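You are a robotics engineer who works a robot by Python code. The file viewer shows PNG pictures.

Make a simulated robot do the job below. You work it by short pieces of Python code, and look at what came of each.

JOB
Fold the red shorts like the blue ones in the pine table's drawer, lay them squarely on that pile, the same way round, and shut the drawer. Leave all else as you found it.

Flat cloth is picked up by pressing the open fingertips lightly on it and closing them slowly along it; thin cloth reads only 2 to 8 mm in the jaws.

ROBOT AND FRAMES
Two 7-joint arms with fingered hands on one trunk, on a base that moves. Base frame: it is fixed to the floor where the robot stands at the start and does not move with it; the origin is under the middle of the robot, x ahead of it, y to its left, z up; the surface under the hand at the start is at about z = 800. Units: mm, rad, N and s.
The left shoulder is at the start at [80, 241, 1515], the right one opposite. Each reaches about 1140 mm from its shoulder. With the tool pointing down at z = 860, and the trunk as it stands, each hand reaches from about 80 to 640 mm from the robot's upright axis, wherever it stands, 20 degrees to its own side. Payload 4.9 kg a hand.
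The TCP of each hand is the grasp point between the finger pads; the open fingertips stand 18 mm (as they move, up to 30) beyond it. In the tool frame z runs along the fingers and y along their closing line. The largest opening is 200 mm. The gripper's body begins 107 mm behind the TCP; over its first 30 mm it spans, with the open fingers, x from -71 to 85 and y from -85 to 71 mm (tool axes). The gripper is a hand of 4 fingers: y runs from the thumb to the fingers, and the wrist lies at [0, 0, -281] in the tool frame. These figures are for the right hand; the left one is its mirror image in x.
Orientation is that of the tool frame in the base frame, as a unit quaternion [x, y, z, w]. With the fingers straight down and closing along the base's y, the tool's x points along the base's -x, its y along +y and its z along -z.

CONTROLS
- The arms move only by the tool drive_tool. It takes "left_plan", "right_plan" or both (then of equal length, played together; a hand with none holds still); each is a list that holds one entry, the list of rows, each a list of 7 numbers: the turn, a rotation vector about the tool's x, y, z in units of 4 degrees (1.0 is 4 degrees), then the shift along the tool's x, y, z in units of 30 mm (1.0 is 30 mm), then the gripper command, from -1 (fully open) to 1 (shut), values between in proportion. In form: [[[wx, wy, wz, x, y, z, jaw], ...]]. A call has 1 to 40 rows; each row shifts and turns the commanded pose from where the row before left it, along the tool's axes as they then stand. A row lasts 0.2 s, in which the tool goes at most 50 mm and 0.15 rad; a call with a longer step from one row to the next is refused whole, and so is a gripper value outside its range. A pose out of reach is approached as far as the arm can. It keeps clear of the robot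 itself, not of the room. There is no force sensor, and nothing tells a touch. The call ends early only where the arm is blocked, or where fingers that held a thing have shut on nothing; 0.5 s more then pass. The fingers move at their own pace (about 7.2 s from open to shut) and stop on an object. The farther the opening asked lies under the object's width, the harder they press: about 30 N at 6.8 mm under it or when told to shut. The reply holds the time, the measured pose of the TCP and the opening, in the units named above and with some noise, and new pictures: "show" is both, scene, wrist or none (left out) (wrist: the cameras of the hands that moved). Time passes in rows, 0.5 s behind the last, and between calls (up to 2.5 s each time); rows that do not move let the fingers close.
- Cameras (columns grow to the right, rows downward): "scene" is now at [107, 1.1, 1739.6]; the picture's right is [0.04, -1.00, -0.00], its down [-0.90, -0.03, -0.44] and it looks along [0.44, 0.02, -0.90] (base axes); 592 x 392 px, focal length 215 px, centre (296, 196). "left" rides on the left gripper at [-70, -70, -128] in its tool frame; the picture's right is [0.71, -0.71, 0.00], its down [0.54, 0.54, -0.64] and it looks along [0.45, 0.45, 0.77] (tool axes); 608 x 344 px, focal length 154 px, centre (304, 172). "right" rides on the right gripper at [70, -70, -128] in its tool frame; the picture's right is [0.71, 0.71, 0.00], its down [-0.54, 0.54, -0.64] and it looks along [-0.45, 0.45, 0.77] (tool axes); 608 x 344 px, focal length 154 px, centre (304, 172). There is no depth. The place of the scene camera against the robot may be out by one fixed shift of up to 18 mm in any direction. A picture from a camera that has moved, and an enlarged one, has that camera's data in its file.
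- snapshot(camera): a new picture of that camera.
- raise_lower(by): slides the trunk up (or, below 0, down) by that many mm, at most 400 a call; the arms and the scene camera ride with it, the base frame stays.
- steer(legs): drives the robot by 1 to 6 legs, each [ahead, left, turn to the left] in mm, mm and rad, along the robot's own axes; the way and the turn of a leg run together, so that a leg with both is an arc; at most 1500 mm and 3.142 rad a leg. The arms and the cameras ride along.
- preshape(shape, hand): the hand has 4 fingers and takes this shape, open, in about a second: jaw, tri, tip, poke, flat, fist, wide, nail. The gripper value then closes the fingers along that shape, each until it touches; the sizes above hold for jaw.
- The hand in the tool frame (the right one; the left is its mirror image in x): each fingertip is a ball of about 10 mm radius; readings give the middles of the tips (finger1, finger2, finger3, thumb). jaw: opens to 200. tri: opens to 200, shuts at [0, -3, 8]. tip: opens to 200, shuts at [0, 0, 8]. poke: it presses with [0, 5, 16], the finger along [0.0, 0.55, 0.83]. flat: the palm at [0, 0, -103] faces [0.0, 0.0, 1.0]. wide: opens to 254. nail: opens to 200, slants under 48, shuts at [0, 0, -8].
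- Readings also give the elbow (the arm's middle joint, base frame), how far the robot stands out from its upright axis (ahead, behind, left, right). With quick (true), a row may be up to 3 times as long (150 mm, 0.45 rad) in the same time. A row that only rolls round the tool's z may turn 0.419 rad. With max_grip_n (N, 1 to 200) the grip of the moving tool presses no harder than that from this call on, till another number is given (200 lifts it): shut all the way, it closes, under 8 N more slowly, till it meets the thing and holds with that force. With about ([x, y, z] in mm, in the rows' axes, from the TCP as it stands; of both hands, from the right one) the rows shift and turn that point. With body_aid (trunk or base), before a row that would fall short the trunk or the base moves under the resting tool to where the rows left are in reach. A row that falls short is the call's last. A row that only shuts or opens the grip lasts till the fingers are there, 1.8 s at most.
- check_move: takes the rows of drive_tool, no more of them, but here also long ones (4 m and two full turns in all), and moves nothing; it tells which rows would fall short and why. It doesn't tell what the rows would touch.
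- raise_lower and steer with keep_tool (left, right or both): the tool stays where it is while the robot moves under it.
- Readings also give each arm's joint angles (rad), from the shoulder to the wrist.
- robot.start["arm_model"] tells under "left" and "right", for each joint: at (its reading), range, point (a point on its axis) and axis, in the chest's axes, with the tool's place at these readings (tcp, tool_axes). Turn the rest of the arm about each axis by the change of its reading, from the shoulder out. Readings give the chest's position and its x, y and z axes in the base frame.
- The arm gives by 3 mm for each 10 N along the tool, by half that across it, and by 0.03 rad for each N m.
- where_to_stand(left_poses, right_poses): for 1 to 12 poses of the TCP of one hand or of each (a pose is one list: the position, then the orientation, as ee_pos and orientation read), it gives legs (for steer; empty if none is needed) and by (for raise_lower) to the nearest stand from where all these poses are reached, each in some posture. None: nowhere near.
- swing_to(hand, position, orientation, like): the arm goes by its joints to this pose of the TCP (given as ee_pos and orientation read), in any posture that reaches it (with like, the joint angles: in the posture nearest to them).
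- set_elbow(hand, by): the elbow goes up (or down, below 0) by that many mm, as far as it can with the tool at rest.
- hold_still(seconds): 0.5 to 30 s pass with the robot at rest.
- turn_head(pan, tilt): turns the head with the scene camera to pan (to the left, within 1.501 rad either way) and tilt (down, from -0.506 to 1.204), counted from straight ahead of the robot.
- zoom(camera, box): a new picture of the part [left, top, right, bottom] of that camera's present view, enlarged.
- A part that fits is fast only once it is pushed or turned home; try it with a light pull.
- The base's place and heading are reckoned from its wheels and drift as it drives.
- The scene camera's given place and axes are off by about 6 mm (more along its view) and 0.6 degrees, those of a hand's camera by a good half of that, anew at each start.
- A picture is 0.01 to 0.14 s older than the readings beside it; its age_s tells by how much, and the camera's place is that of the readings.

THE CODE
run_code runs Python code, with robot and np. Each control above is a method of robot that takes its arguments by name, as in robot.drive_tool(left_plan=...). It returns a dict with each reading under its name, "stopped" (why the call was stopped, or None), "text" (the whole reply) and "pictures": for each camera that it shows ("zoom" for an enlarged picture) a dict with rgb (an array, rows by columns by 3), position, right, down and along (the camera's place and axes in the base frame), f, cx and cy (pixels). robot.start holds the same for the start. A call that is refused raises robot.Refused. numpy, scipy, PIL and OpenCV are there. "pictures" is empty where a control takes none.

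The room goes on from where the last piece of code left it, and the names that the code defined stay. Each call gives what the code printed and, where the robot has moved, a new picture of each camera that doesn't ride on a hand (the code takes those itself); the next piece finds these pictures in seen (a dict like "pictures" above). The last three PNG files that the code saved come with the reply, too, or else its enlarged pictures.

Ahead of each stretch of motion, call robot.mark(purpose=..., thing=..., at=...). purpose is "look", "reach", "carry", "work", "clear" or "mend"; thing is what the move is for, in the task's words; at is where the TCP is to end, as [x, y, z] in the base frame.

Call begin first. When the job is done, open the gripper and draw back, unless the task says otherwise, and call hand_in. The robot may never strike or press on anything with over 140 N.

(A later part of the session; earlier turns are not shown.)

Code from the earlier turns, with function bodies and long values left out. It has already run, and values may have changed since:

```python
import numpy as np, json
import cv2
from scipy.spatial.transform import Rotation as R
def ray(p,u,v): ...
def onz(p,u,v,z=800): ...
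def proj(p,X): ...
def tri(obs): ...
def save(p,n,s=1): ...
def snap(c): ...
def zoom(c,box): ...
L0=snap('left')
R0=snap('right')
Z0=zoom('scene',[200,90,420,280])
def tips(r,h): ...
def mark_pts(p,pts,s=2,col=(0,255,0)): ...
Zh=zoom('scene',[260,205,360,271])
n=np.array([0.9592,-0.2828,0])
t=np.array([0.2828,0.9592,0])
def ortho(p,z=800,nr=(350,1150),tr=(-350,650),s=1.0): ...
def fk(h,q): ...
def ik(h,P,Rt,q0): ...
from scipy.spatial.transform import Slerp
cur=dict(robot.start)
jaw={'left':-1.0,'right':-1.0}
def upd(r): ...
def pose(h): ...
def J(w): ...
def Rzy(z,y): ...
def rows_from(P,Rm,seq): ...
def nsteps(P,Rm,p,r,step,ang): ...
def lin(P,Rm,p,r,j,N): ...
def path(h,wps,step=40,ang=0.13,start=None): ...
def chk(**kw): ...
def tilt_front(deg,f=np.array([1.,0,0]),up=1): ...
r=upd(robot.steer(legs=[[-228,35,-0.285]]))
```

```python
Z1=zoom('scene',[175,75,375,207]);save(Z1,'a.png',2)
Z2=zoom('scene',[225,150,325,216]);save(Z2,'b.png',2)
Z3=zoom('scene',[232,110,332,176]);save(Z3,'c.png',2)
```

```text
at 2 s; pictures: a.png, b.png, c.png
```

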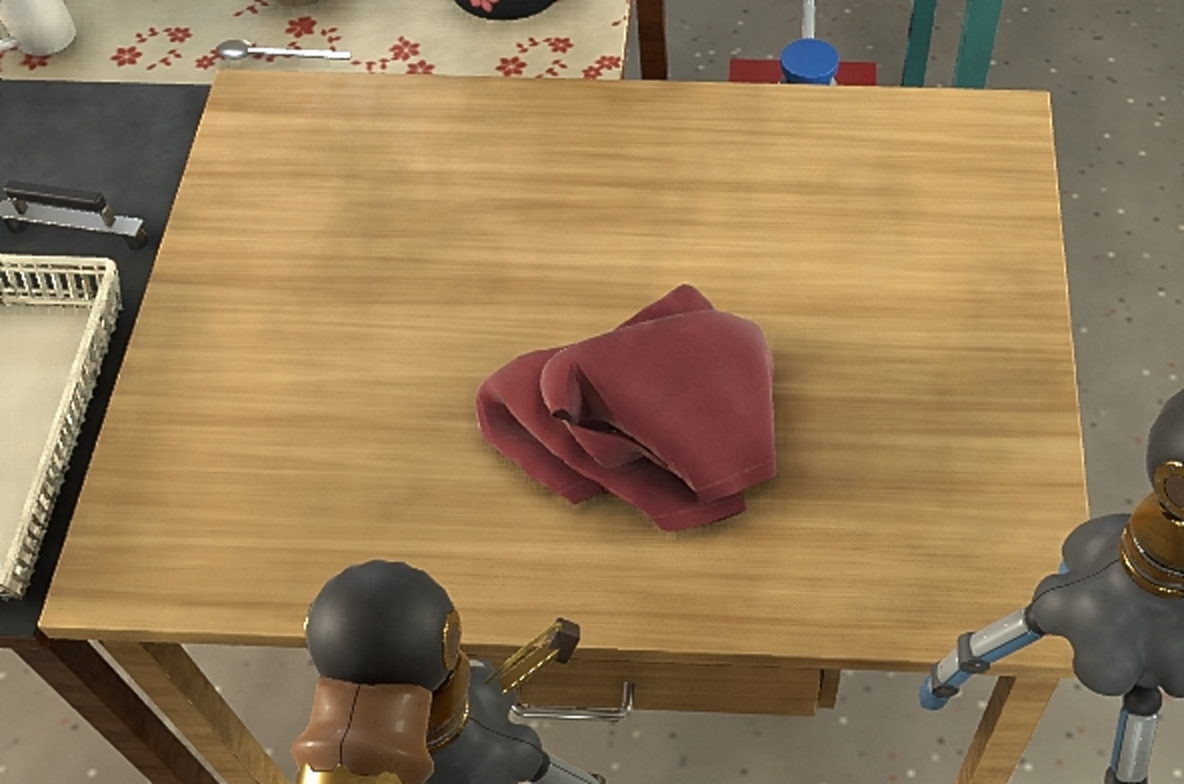

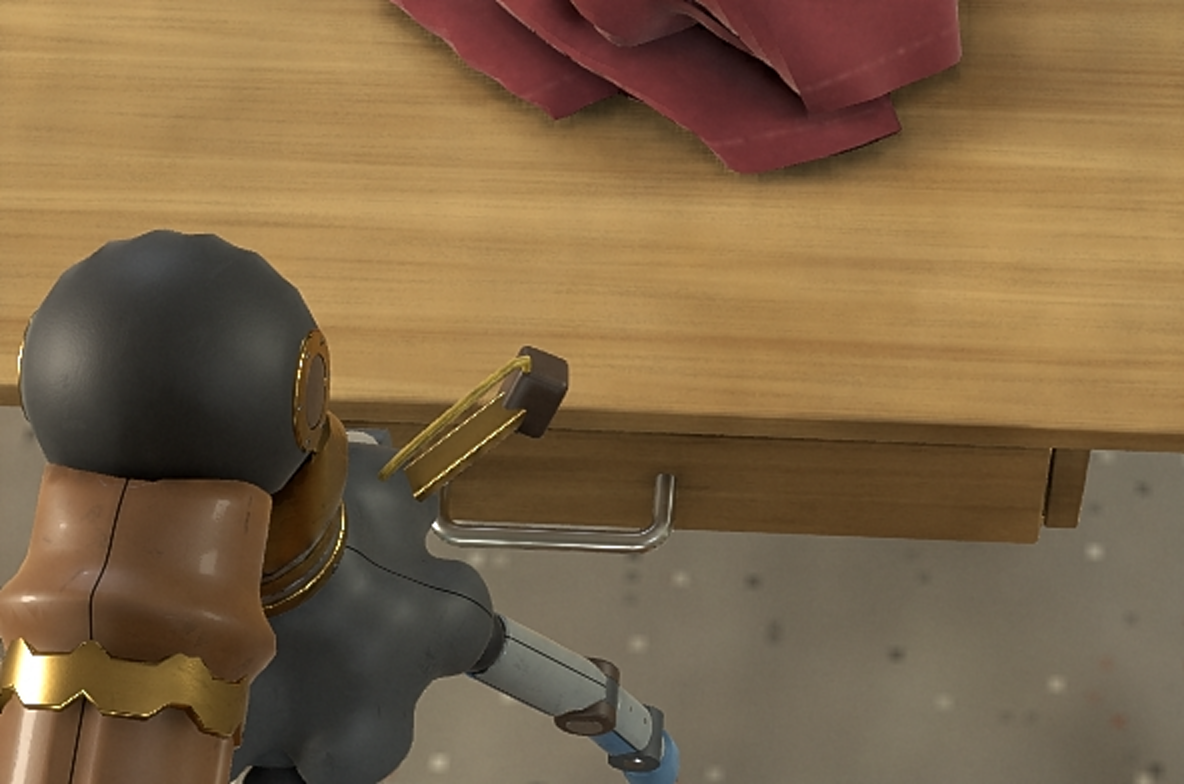

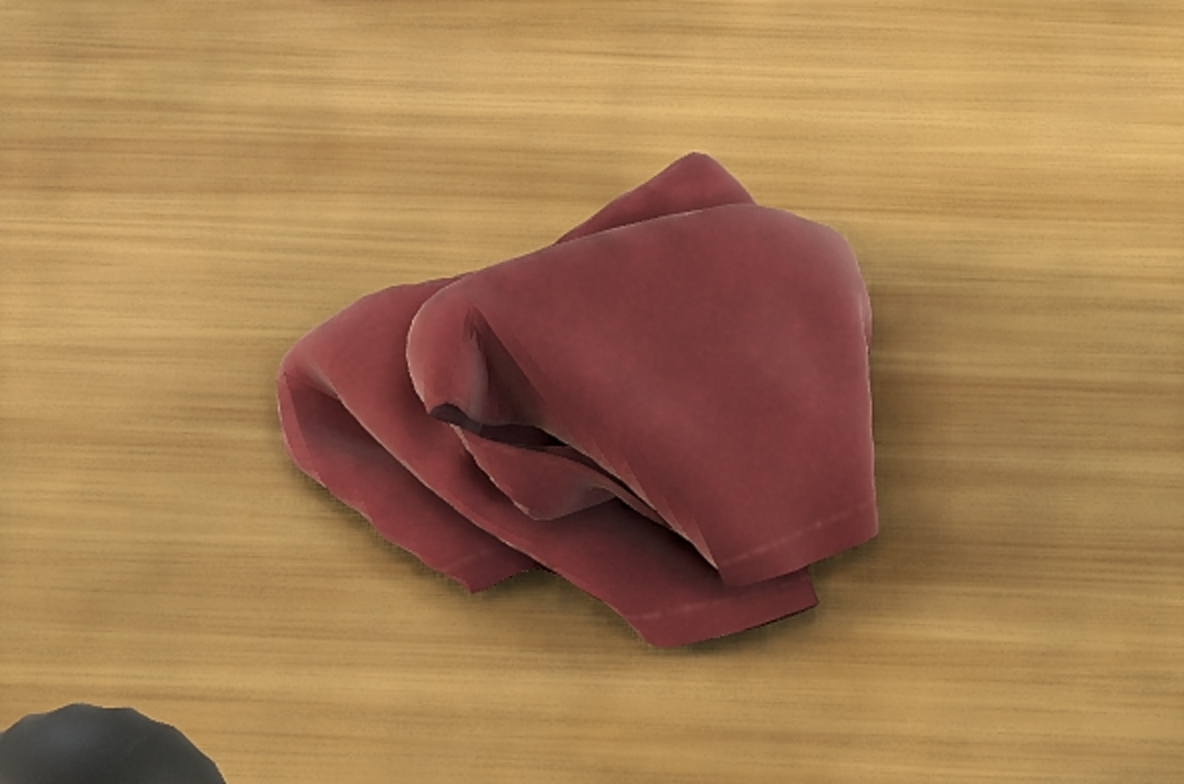

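```python
def tf(C):
    # C: nearL, nearR, farR, farL
    tt=(C[0]-C[1])+(C[3]-C[2]);nn=(C[3]-C[0])+(C[2]-C[1])
    a1=np.arctan2(-tt[0],tt[1]);a2=np.arctan2(nn[1],nn[0])
    return np.degrees([a1,a2])
C=[onz(Z1,u/2,v/2) for u,v in [(38,626),(1098,662),(1049,92),(217,70)]]
print(C,tf(C),[(round(c@n),round(c@t)) for c in C])
for uv in [(442,531),(655,540),(665,477),(1037,543),(1051,449)]:
    print(uv,[(round(onz(Z2,uv[0]/2,uv[1]/2,z)@n),round(onz(Z2,uv[0]/2,uv[1]/2,z)@t)) for z in (690,722,732,742,775)])
print(tri([(Zh,452/2,369/2),(Z2,655/2,540/2)]),tri([(Zh,866/2,461/2),(Z2,1037/2,543/2)]),tri([(Z0,498,91),(Z1,1049/2,46)]),tri([(Z0,76,218),(Z1,19,313)]))
robot.mark(purpose='reach',thing="drawer handle",at=[396,46,732])
r=upd(robot.preshape(shape='tip',hand='left'));print(r['left_fingertips'],r['left_gripper_width'])
```

```text
[array([547.95, 475.17, 800.  ]), array([ 305.07, -390.07,  800.  ]), array([ 976.31, -590.31,  800.  ]), array([1221.75,  281.38,  800.  ])] [-15.7  -16.33] [(391, 611), (403, -288), (1103, -290), (1092, 615)]
(442, 531) [(386, 216), (371, 209), (366, 207), (361, 205), (345, 199)]
(655, 540) [(387, 117), (371, 114), (366, 113), (361, 112), (345, 108)]
(665, 477) [(419, 115), (403, 112), (398, 111), (393, 110), (376, 106)]
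(1037, 543) [(394, -58), (378, -56), (374, -55), (369, -55), (352, -53)]
(1051, 449) [(443, -64), (426, -61), (421, -61), (415, -60), (398, -58)]
(array([386.12,   3.26, 725.76]), [array([-1.4, -0.3]), array([1.3, 0. ])]) (array([ 365.75, -170.32,  680.92]), [array([-1.8, -0.3]), array([ 1.6, -0.1])]) (array([ 960.88, -584.66,  814.48]), [array([-1.4,  0.2]), array([ 1.6, -0.7])]) (array([554.59, 477.72, 789.07]), [array([-1. , -0.4]), array([1.5, 0.3])])
[[-144.0, -0.1, -10.8], [0.0, 110.1, 8.4], [143.8, 0.4, -11.0], [-0.3, -110.2, 8.6]] 200.0
at 3 s; pictures: scene
```

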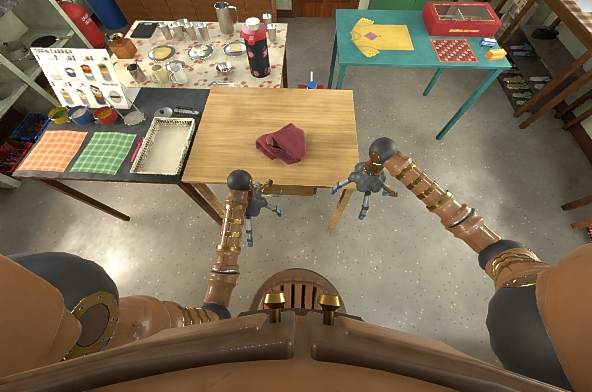

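```python
def setframe(deg):
    global n,t
    a=np.radians(deg);n=np.array([np.cos(a),np.sin(a),0]);t=np.array([-np.sin(a),np.cos(a),0])
setframe(-16.0)
ez=np.array([0,0,1.])
def W(N,T,Z): return N*n+T*t+Z*ez
def NT(X): return np.array([X@n,X@t,X[2]])
def run(show=None,grip=None,quick=None,**kw):
    L=max(len(s) for s in kw.values())
    kw={h:list(s)+[s[-1]]*(L-len(s)) for h,s in kw.items()}
    rows={h:rows_from(*pose(h),s) for h,s in kw.items()}
    for i in range(0,L,40):
        a={h+'_plan':[rr[i:i+40]] for h,rr in rows.items()}
        if show and i+40>=L: a['show']=show
        if grip: a['max_grip_n']=grip
        if quick: a['quick']=True
        r=upd(robot.drive_tool(**a))
        if r['stopped']: print('STOPPED',r['stopped']);break
    for h,s in kw.items():
        jaw[h]=s[-1][2]
        P,Rm=pose(h)
        print(h,'NT',NT(P),'err',NT(P-s[-1][0]),'rot err %.3f'%np.linalg.norm(R.from_matrix(Rm.T@s[-1][1]).as_rotvec()),'w',r[h+'_gripper_width'],'q',r[h+'_joint angles'])
    print('t',r['time'],'rows',L)
    return r
Hc=(onz(Z2,442/2,531/2,730)+onz(Z2,655/2,540/2,730))/2;print(Hc,NT(Hc))
Rh=tilt_front(25,n,1)
pre=Hc-Rh[:,2]*65
P,Rm=pose('left')
seq=lin(P,Rm,pre,Rh,J(40),24)
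for p,r_,j in seq[::3]: print(NT(p),[NT(p+r_@np.array(v)).round() for v in [(-144,0,-11),(0,110,8)]])
print(chk(left=seq))
```

```text
[397.37  49.97 730.  ] [368.21 157.57 730.  ]
[228.24 206.1  835.41] [array([372., 198., 851.]), array([234., 316., 832.])]
[238.81 199.77 825.25] [array([376., 165., 854.]), array([263., 307., 835.])]
[249.39 193.44 815.08] [array([374., 132., 853.]), array([290., 293., 840.])]
[259.96 187.11 804.91] [array([368., 101., 848.]), array([313., 275., 846.])]
[270.53 180.78 794.75] [array([356.,  73., 837.]), array([332., 253., 851.])]
[281.1  174.45 784.58] [array([342.,  49., 822.]), array([347., 228., 855.])]
[291.68 168.12 774.41] [array([326.,  31., 803.]), array([357., 202., 856.])]
[302.25 161.79 764.25] [array([310.,  18., 780.]), array([362., 175., 856.])]
every row is in reach
left fingertips at the last pose, as now bent (base frame): [[291.0, -69.0, 763.0], [391.0, 53.0, 855.0], [370.0, 209.0, 763.0], [302.0, 78.0, 655.0]]
at 3 s; pictures: scene
```

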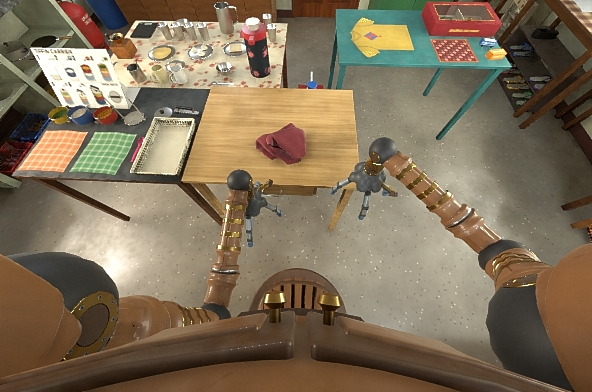

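```python
robot.mark(purpose='reach',thing="drawer handle",at=Hc.tolist())
r=run(left=seq,show='wrist')
print(r['left_fingertips'])
L1=snap('left');save(mark_pts(L1,[Hc,Hc+47*t,Hc-47*t]),'a.png')
Z4=zoom('scene',[215,160,335,240]);save(mark_pts(Z4,list(tips(cur,'left'))+[Hc]),'b.png')
```

```text
left NT [309.69 157.46 758.1 ] err [ 0.4  -0.1   0.63] rot err 0.003 w 39.4 q [-0.312, -0.403, -0.049, 1.541, -1.508, -0.328, 1.641]
t 8.7 rows 24
[[-145.9, -0.4, -13.2], [0.5, 28.9, 7.9], [146.2, -0.9, -12.5], [-0.7, -29.9, 7.6]]
at 9 s; pictures: scene, a.png, b.png
```

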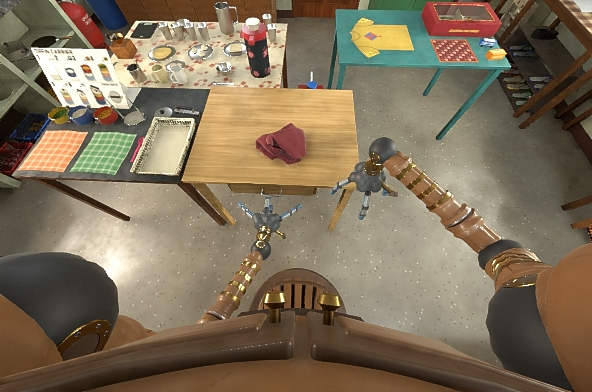

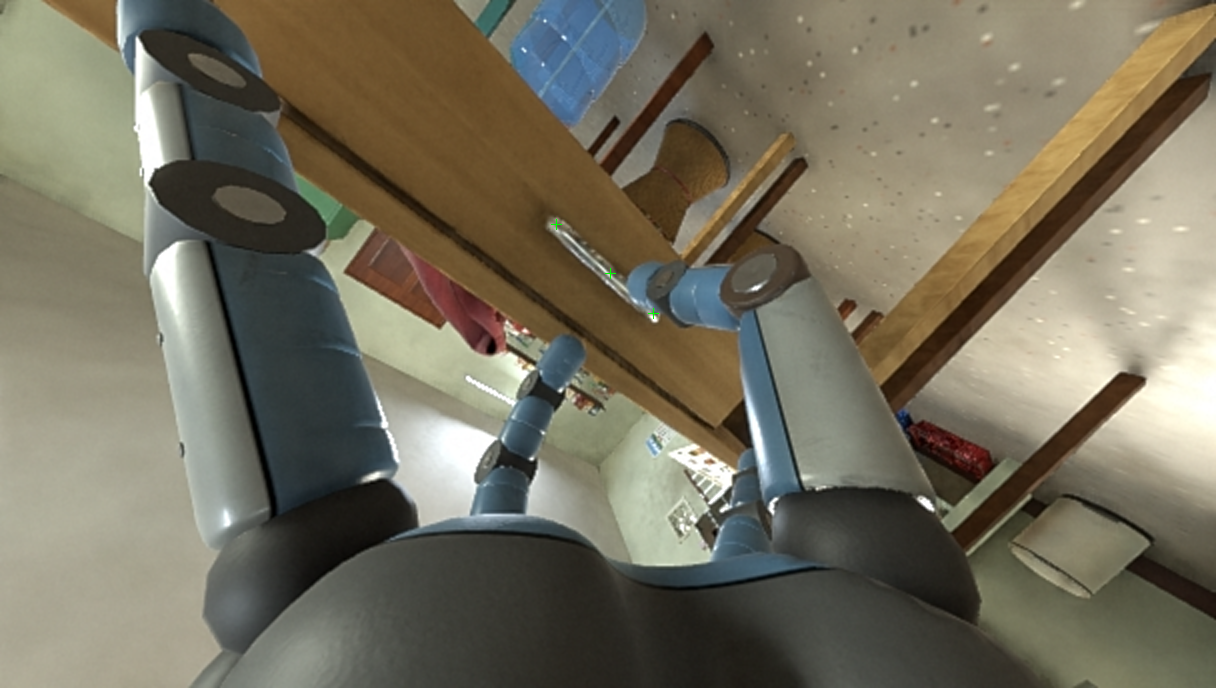

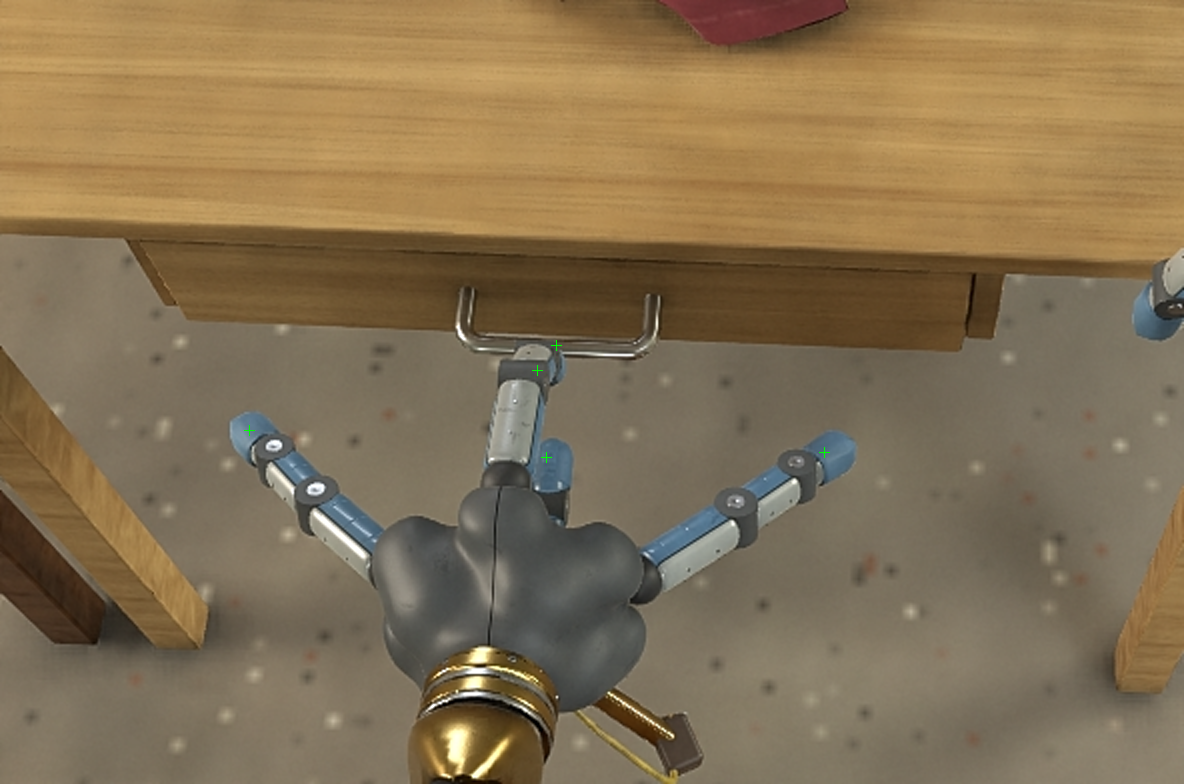

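```python
G=Hc+ez*1+Rh[:,2]*3
seq=path('left',[(G-Rh[:,2]*15,Rh,J(24),18),(G,Rh,J(24),8)])+[(G,Rh,1.0)]*2
print(chk(left=seq+lin(G,Rh,G-n*320,Rh,1,12)))
r=run(left=seq,grip=40)
save(snap('left'),'a.png',2);print(r['left_fingertips'])
```

```text
every row is in reach
left fingertips at the last pose, as now bent (base frame): [[39.0, 2.0, 735.0], [109.0, 133.0, 752.0], [120.0, 282.0, 735.0], [86.0, 140.0, 699.0]]
left NT [374.87 157.64 728.3 ] err [ 3.95  0.07 -1.43] rot err 0.006 w 0.0 q [-0.332, -0.248, 0.005, 1.351, -1.618, -0.293, 1.765]
t 11.6 rows 7
[[-132.9, 1.4, -3.3], [0.1, 1.5, 4.4], [132.8, 0.0, -1.9], [0.0, -6.9, 6.0]]
at 12 s; pictures: scene, a.png
```

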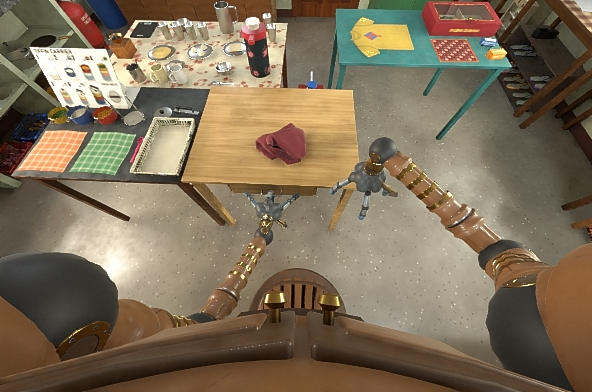

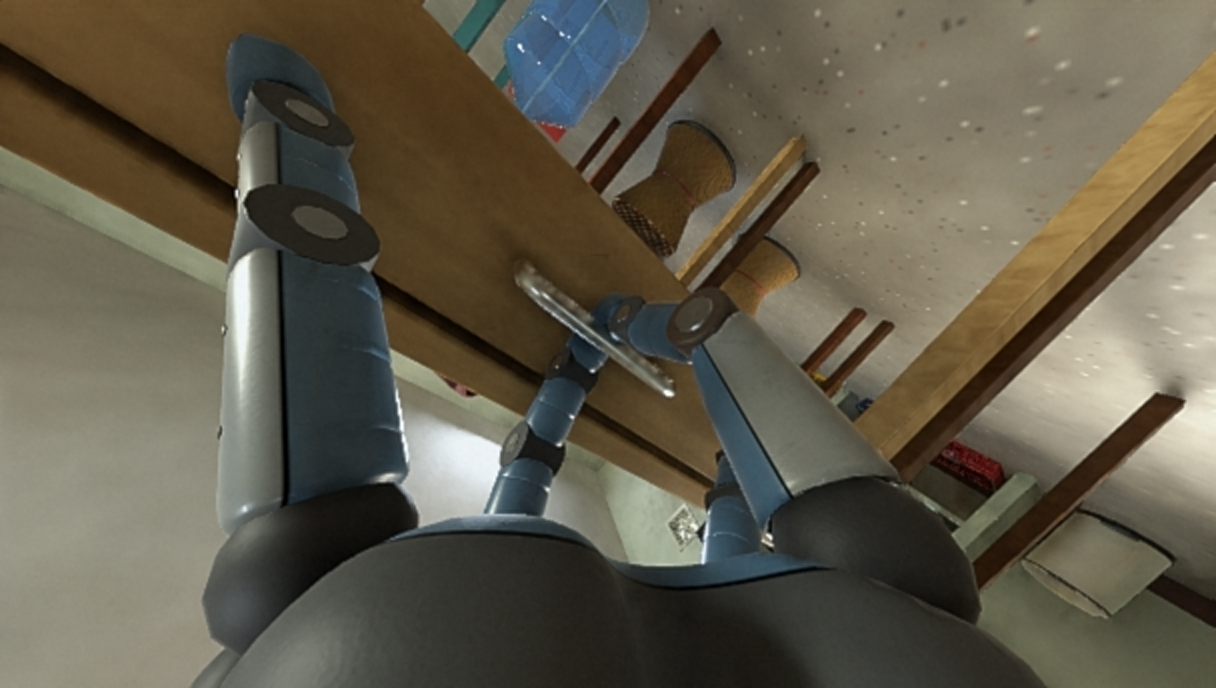

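```python
P,Rm=pose('left');P=P.copy();P[2]=730
robot.mark(purpose='work',thing="pine table's drawer",at=(P-n*200).tolist())
seq=path('left',[(P-n*20,Rh,1,8),(P-n*185,Rh,1,20),(P-n*200,Rh,1,10)])
r=run(left=seq);print(r['left_fingertips'])
Z5=zoom('scene',[205,155,335,241]);save(Z5,'a.png',2)
```

```text
left NT [175.88 159.04 730.4 ] err [1.  1.4 0.4] rot err 0.002 w 0.0 q [-0.468, -0.586, -0.099, 1.543, -1.824, -0.531, 2.054]
t 14.8 rows 14
[[-114.8, 0.1, 5.7], [0.2, 3.1, 4.8], [124.2, 0.2, 4.1], [-0.7, -9.4, 8.2]]
at 15 s; pictures: scene, a.png
```

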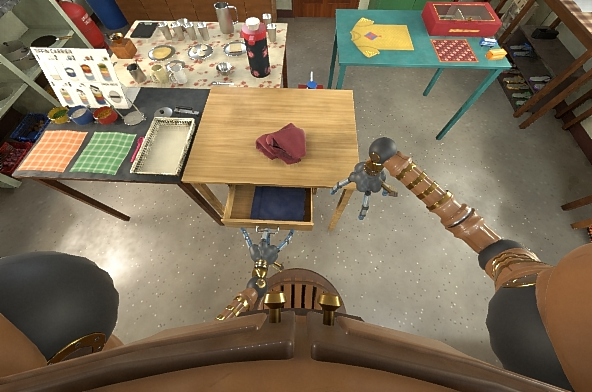

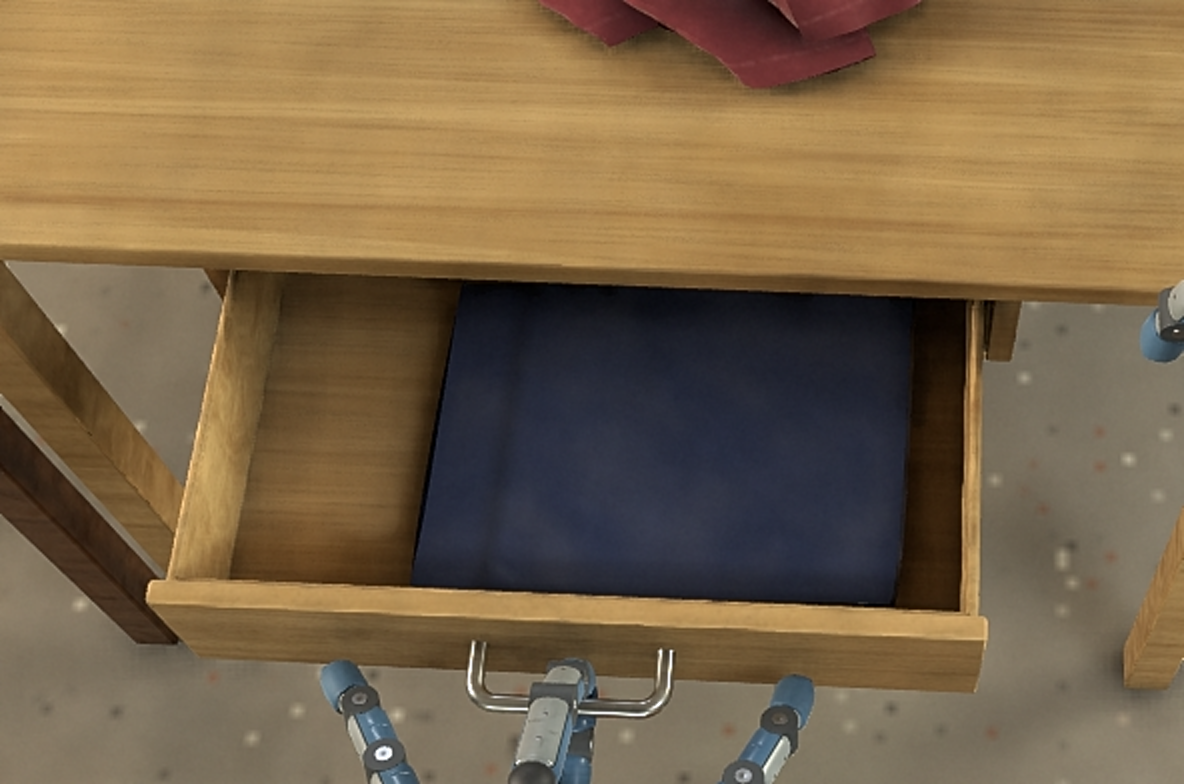

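```python
P,Rm=pose('left')
robot.mark(purpose='work',thing="pine table's drawer",at=(P-n*70).tolist())
seq=path('left',[(P-n*70,Rh,1,12)])
r=run(left=seq);print(r['left_fingertips'])
Z5=zoom('scene',[210,165,330,245]);save(Z5,'a.png',2)
```

```text
left NT [105.56 159.37 730.4 ] err [-0.32  0.33  0.  ] rot err 0.002 w 0.0 q [-0.503, -0.677, -0.166, 1.553, -1.89, -0.642, 2.147]
t 16.4 rows 6
[[-114.8, 0.1, 5.7], [0.2, 3.1, 4.8], [124.2, 0.2, 4.1], [-0.7, -9.4, 8.2]]
at 16 s; pictures: scene, a.png
```

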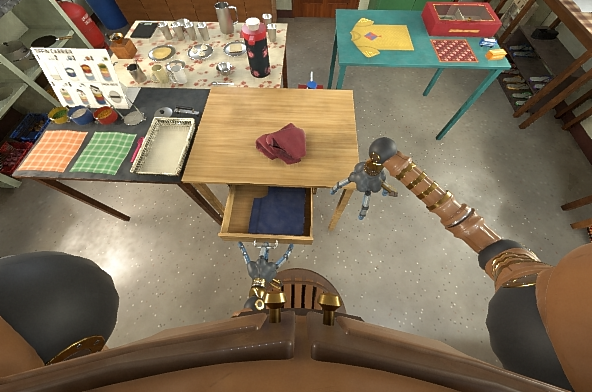

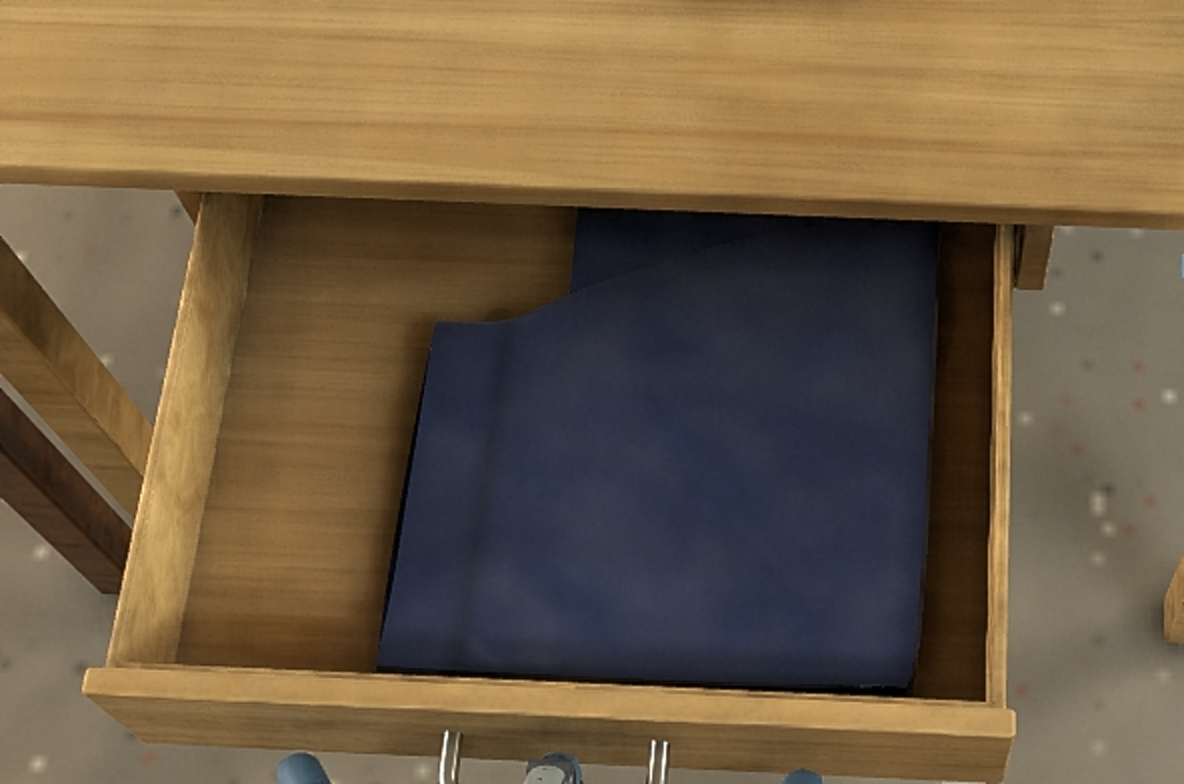

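```python
P,Rm=pose('left')
robot.mark(purpose='work',thing="pine table's drawer",at=(P-n*50).tolist())
for k in (1,2):
    r=run(left=path('left',[(P-n*25*k,Rh,1,9)]))
    if (pose('left')[0]-(P-n*25*k))@n>3: break
print(r['left_fingertips'])
Z5=zoom('scene',[210,175,330,255]);save(Z5,'a.png',2)
```

```text
left NT [ 81.14 159.65 730.4 ] err [0.58 0.28 0.  ] rot err 0.002 w 0.0 q [-0.518, -0.703, -0.19, 1.552, -1.908, -0.688, 2.175]
t 17.4 rows 3
left NT [ 55.73 159.75 730.4 ] err [0.17 0.38 0.  ] rot err 0.008 w 0.0 q [-0.506, -0.735, -0.22, 1.553, -1.929, -0.716, 2.185]
t 18.3 rows 3
[[-114.8, 0.1, 5.7], [0.2, 3.1, 4.8], [124.2, 0.2, 4.1], [-0.7, -9.4, 8.2]]
at 18 s; pictures: scene, a.png
```

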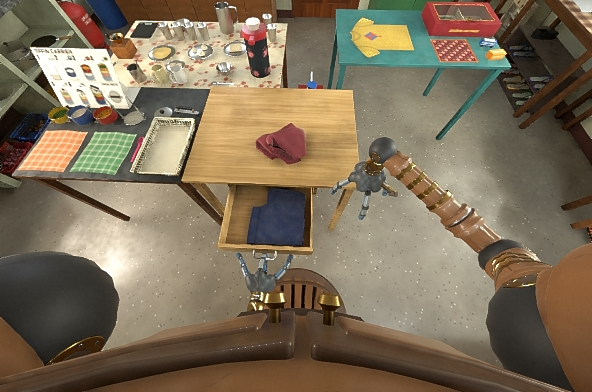

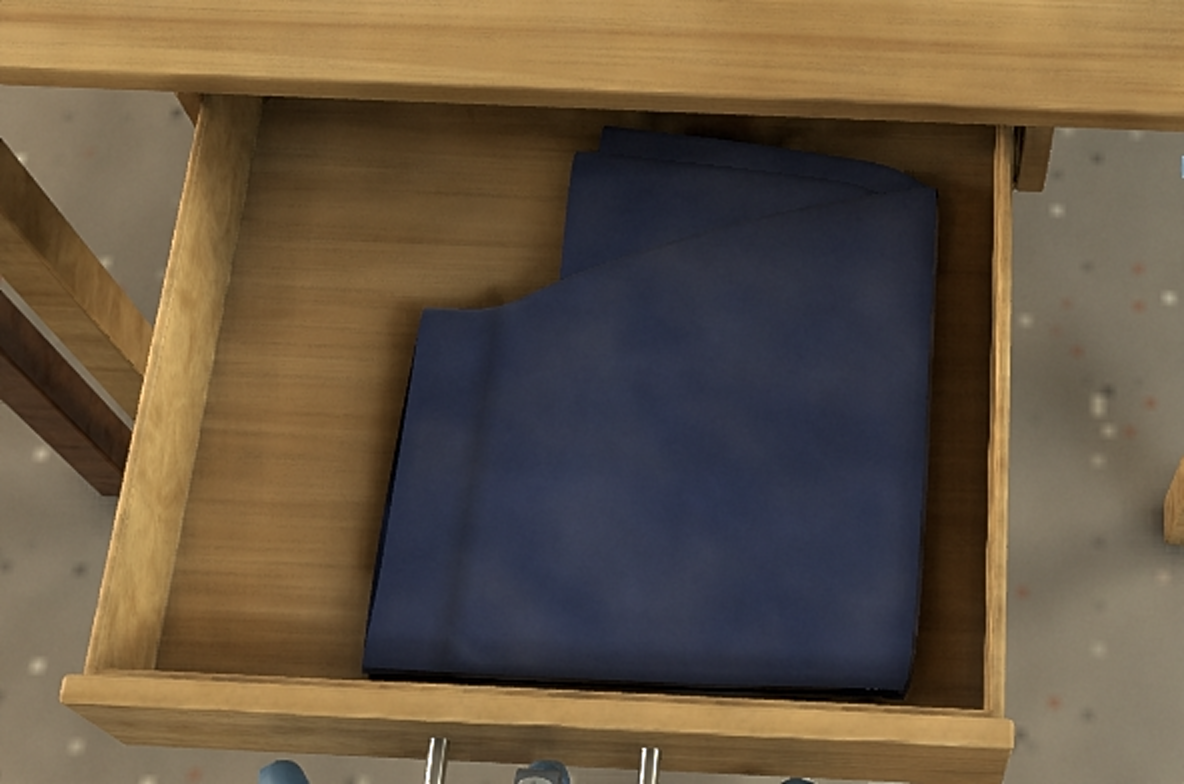

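```python
def zavg(c,box,N=6):
    ps=[zoom(c,box) for _ in range(N)]
    p=dict(ps[-1]);p['rgb']=np.mean([q['rgb'].astype(float) for q in ps],0).round().astype(np.uint8);return p
def bright(im,g=0.55,gain=1.5):
    return np.clip(255*gain*(im/255.)**g-40,0,255).astype(np.uint8)
B1=zavg('scene',[225,184,325,250]);save(bright(B1['rgb']),'a.png',2)
B2=zavg('scene',[258,182,312,218]);save(bright(B2['rgb']),'b.png',2)
B3=zavg('scene',[240,212,312,256]);save(bright(B3['rgb']),'c.png',2)
for nm,uv in dict(waistnear=(364,670),waistfar=(421,310),foldnear=(912,686),foldfar=(937,190),hem1=(575,152),hem1b=(561,280),hem2=(604,127)).items():
    print(nm,[NT(onz(Z5,uv[0]/2,uv[1]/2,z)).round() for z in (700,720)])
for nm,uv in dict(fl=(64,678),fr=(1013,722),floorL=(157,668),floorLb=(261,100),wallL=(88,672),wallLb=(203,97),wallR=(992,712),wallRb=(1000,127)).items():
    print(nm,[NT(onz(Z5,uv[0]/2,uv[1]/2,z)).round() for z in (690,700,760,772)])
```

```text
waistnear [array([117., 257., 700.]), array([113., 252., 720.])]
waistfar [array([311., 254., 700.]), array([303., 250., 720.])]
foldnear [array([122., -15., 700.]), array([117., -14., 720.])]
foldfar [array([396., -20., 700.]), array([386., -19., 720.])]
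hem1 [array([410., 182., 700.]), array([400., 178., 720.])]
hem1b [array([332., 181., 700.]), array([324., 178., 720.])]
hem2 [array([427., 167., 700.]), array([416., 164., 720.])]
fl [array([109., 408., 690.]), array([107., 405., 700.]), array([ 94., 382., 760.]), array([ 91., 377., 772.])]
fr [array([108., -65., 690.]), array([106., -65., 700.]), array([ 93., -61., 760.]), array([ 90., -60., 772.])]
floorL [array([116., 363., 690.]), array([114., 359., 700.]), array([100., 339., 760.]), array([ 98., 335., 772.])]
floorLb [array([440., 365., 690.]), array([435., 361., 700.]), array([403., 341., 760.]), array([397., 337., 772.])]
wallL [array([113., 397., 690.]), array([110., 393., 700.]), array([ 97., 371., 760.]), array([ 94., 366., 772.])]
wallLb [array([441., 398., 690.]), array([436., 394., 700.]), array([403., 372., 760.]), array([397., 367., 772.])]
wallR [array([113., -55., 690.]), array([111., -54., 700.]), array([ 97., -51., 760.]), array([ 95., -50., 772.])]
wallRb [array([442., -55., 690.]), array([436., -54., 700.]), array([404., -51., 760.]), array([398., -50., 772.])]
at 18 s; pictures: a.png, b.png, c.png
```

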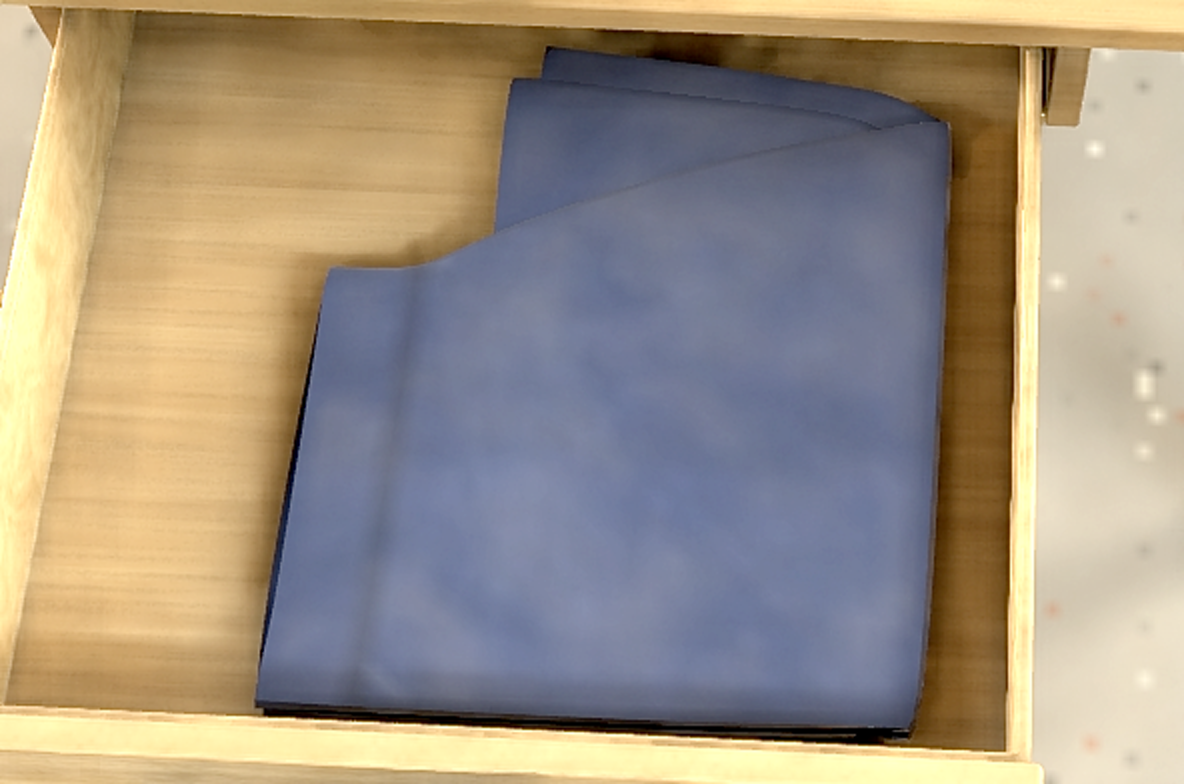

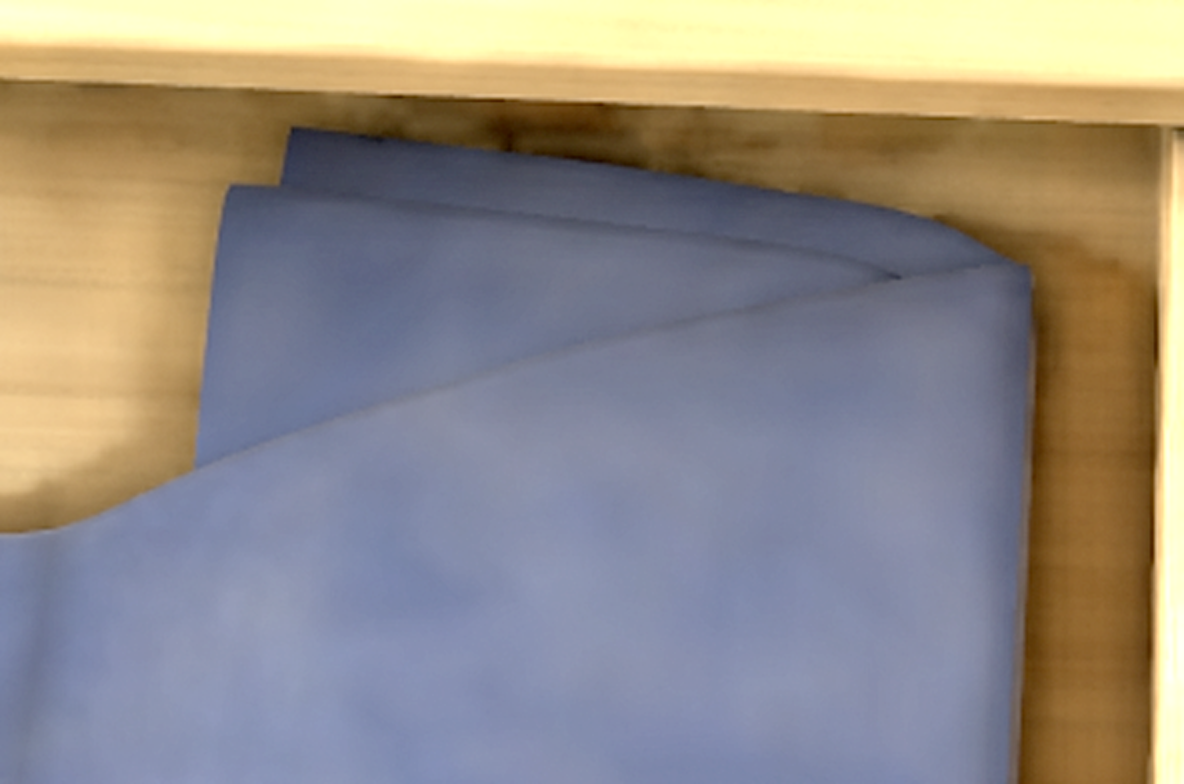

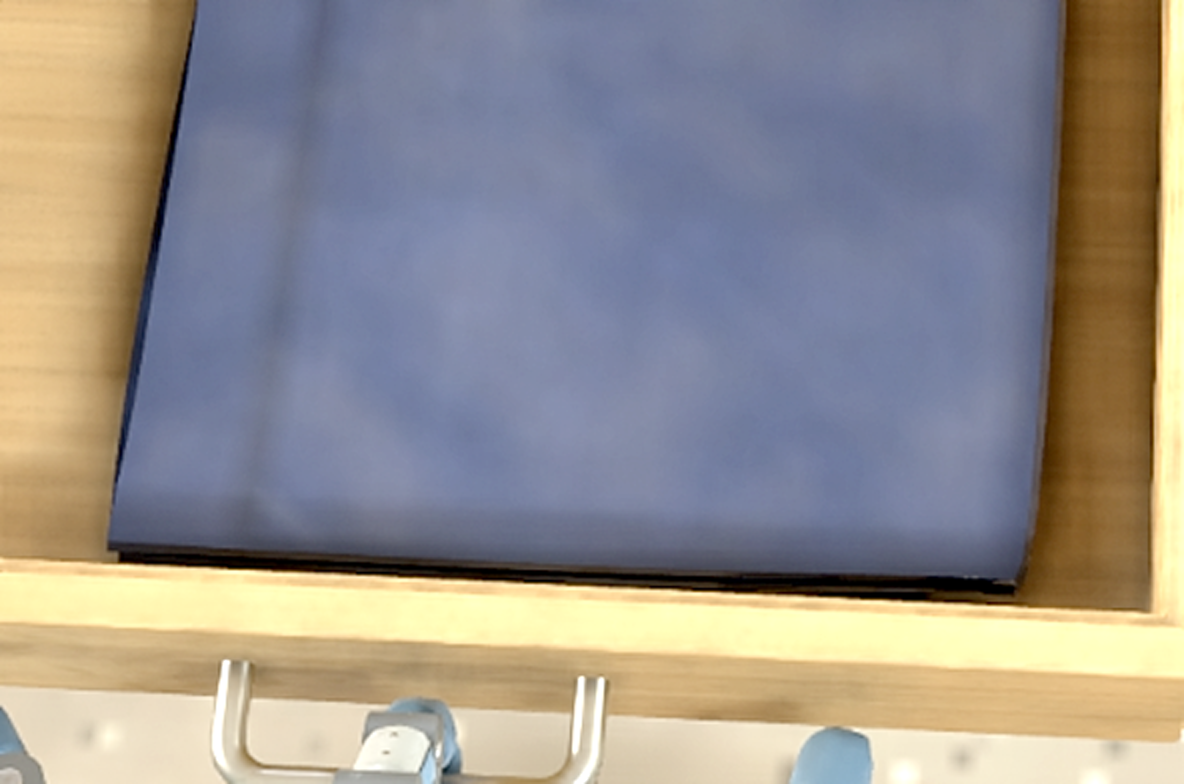

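```python
S1=snap('scene')
Zf=zoom('scene',[290,40,592,240])
im=ortho(S1,0,(-800,2000),(-2000,800),0.35)
def px(N,T,nr,tr,s): return int(round((tr[1]-T)*s)),int(round((nr[1]-N)*s))
a=((-800,2000),(-2000,800),0.35)
for N,T in [(-230,0),(746,-540),(230,-520)]: cv2.circle(im,px(N,T,*a),105,(0,255,0),1)
cv2.rectangle(im,px(396,611,*a),px(1096,-290,*a),(255,0,0),1)
save(im,'a.png');save(Zf,'b.png',2)
for uv in [(331,231),(437,138),(421,98),(335,92),(508,112),(575,232)]: print(uv,NT(onz(S1,*uv,0)).round())
print(NT(onz(Z4,1140/2,690/2,0)),NT(onz(Z4,180/2,648/2,0)))
save(snap('right'),'c.png',2)
```

```text
(331, 231) [ 413. -261.    0.]
(437, 138) [ 1456. -1383.     0.]
(421, 98) [ 2046. -1341.     0.]
(335, 92) [2103. -352.   -0.]
(508, 112) [ 1865. -2259.     0.]
(575, 232) [  495. -2287.     0.]
[ 418.15 -260.69    0.  ] [418.52 563.08   0.  ]
at 18 s; pictures: a.png, b.png, c.png
```

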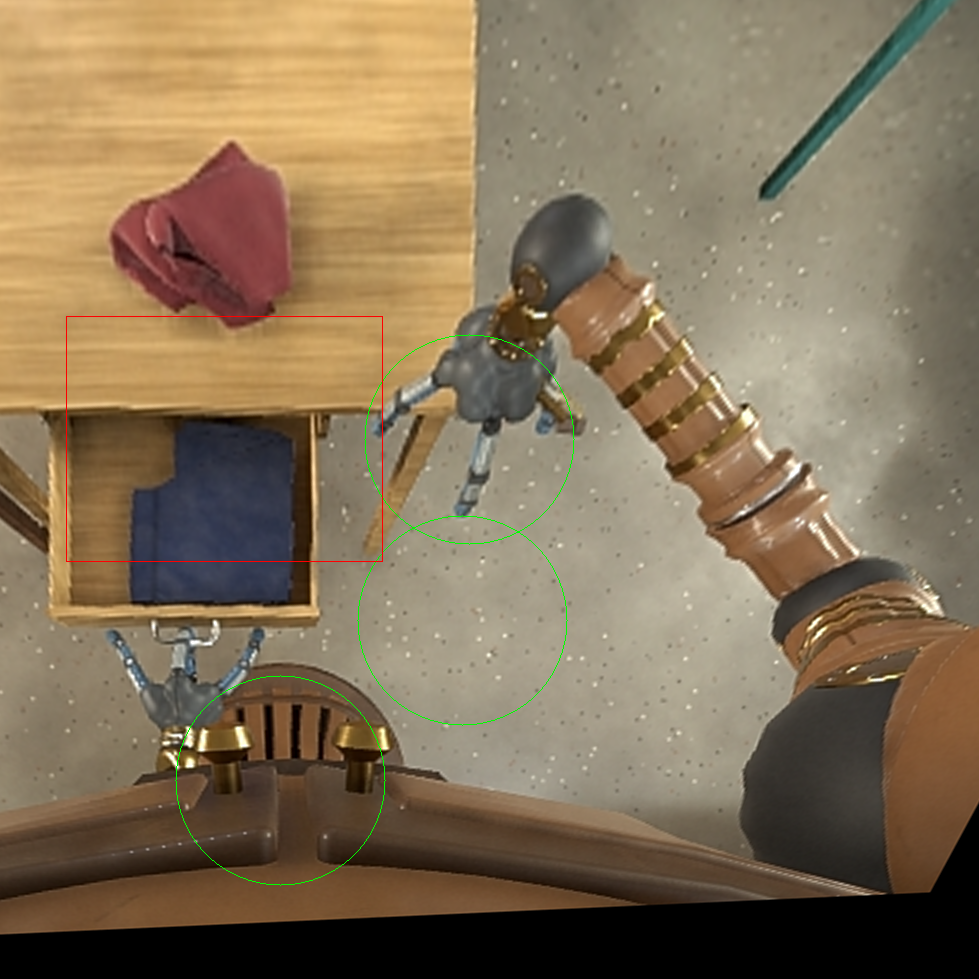

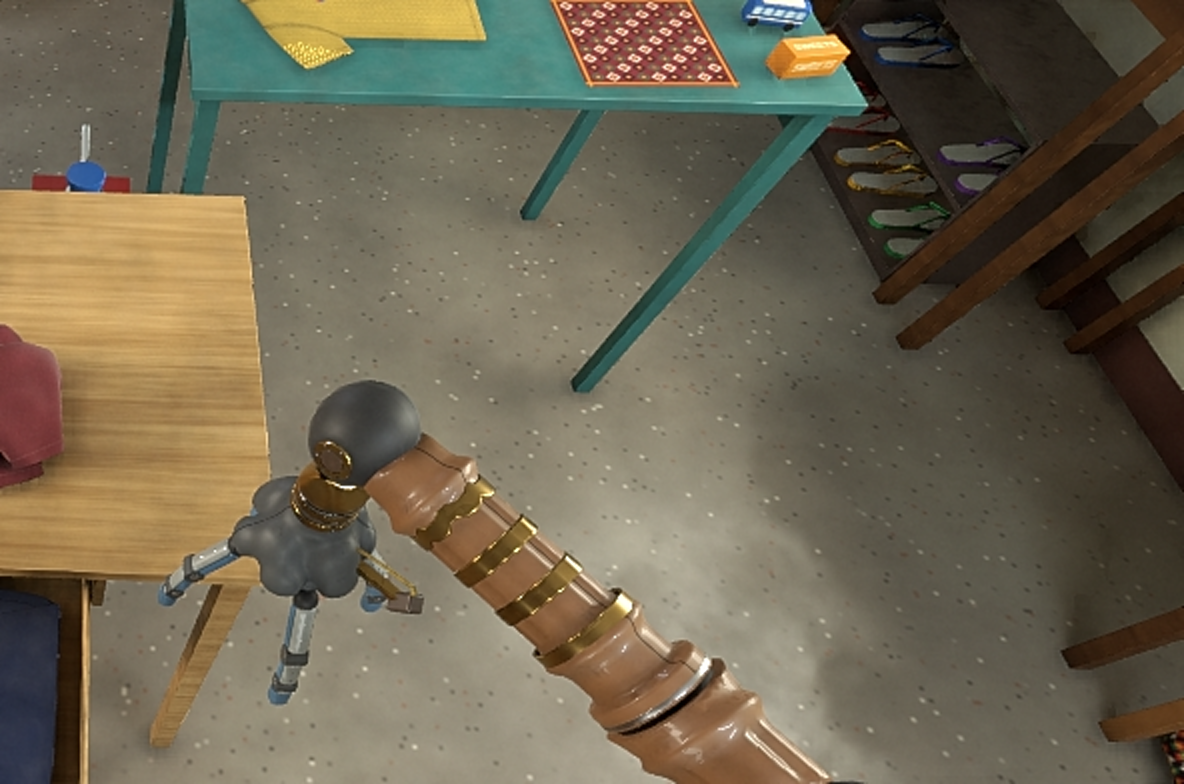

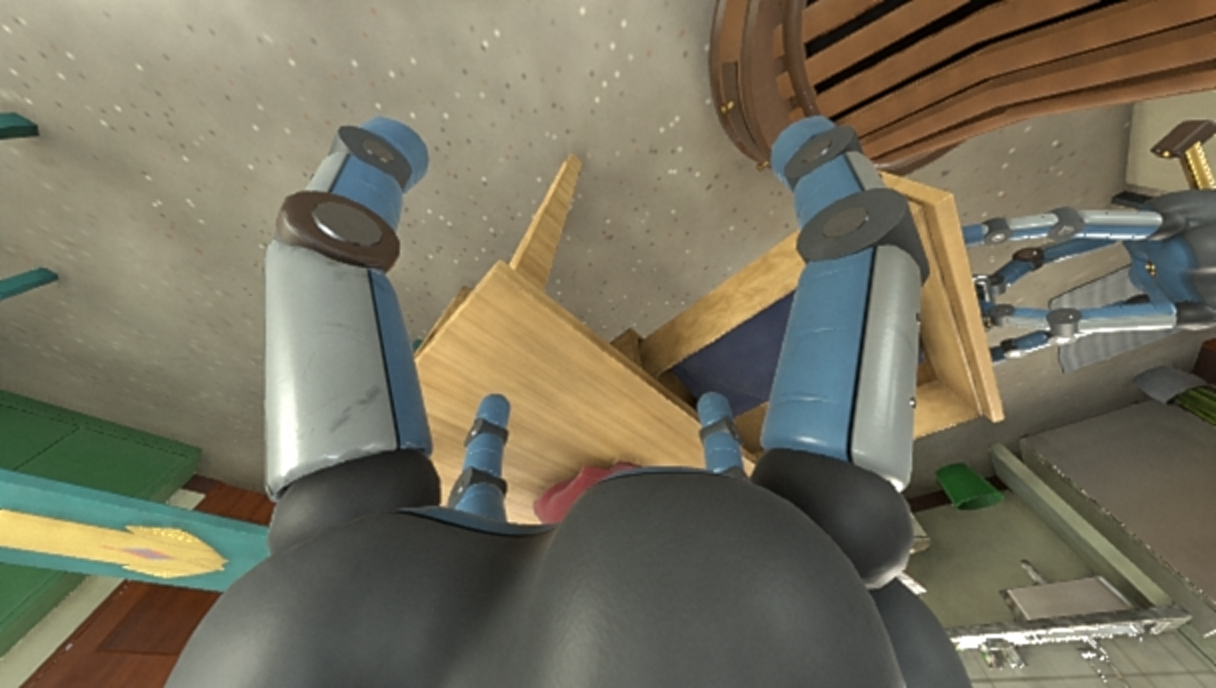

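```python
def smooth(h,wps,step=35,ang=0.12,start=None,N=None):
    # flowing path through waypoints (pos,rot,jaw)
    from scipy.interpolate import PchipInterpolator
    P,Rm=start or pose(h)
    Ps=np.array([P]+[w[0] for w in wps],float);Rs=[Rm]+[w[1] for w in wps]
    d=[max(np.linalg.norm(Ps[i+1]-Ps[i])/(wps[i][3] if len(wps[i])>3 else step),np.linalg.norm(R.from_matrix(Rs[i].T@Rs[i+1]).as_rotvec())/ang,0.5) for i in range(len(wps))]
    s=np.r_[0,np.cumsum(d)];f=PchipInterpolator(s,Ps);sl=Slerp(s,R.from_matrix(np.array(Rs)))
    N=N or int(np.ceil(s[-1]));out=[]
    for u in np.linspace(0,s[-1],N+1)[1:]:
        u=min(u,s[-1]);k=min(np.searchsorted(s,u-1e-9)-1,len(wps)-1)
        out.append((f(u),sl(u).as_matrix(),wps[k][2]))
    return out
def down(ydir): return Rzy([0,0,-1],ydir)
P,Rm=pose('left')
end=W(130,245,940)
seq=[(P,Rm,J(34))]+smooth('left',[(W(20,175,745),Rh,J(34),14),(W(12,225,800),tilt_front(38,n),J(60),25),(end,down(n),J(60))])
print(len(seq),chk(left=seq))
```

```text
15 every row is in reach
left fingertips at the last pose, as now bent (base frame): [[154.0, 91.0, 936.0], [189.0, 201.0, 937.0], [221.0, 321.0, 938.0], [178.0, 204.0, 934.0]]
at 18 s; pictures: scene
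```

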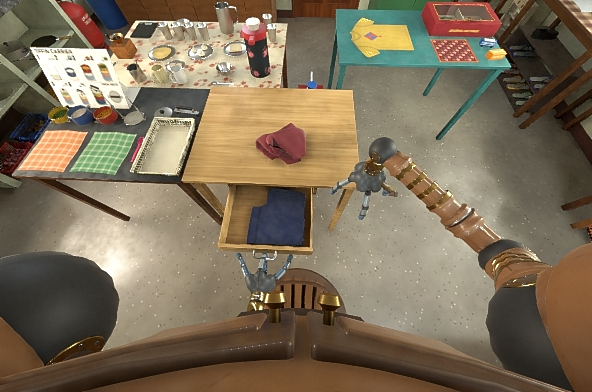

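```python
robot.mark(purpose='clear',thing="drawer handle",at=end.tolist())
r=run(left=seq)
L2=snap('left');save(L2,'a.png',2)
print(r['left_fingertips'],r['left_elbow'])
```

```text
left NT [123.57 244.22 941.6 ] err [-6.43 -0.78  1.6 ] rot err 0.010 w 60.8 q [-1.077, -0.565, 0.733, 2.379, 0.398, -1.906, 0.553]
t 22.9 rows 15
[[-144.6, 0.5, -10.1], [0.0, 39.4, 7.9], [144.6, 0.2, -12.2], [-0.3, -40.6, 8.4]] [-97.0, 491.0, 1121.0]
at 23 s; pictures: scene, a.png
```

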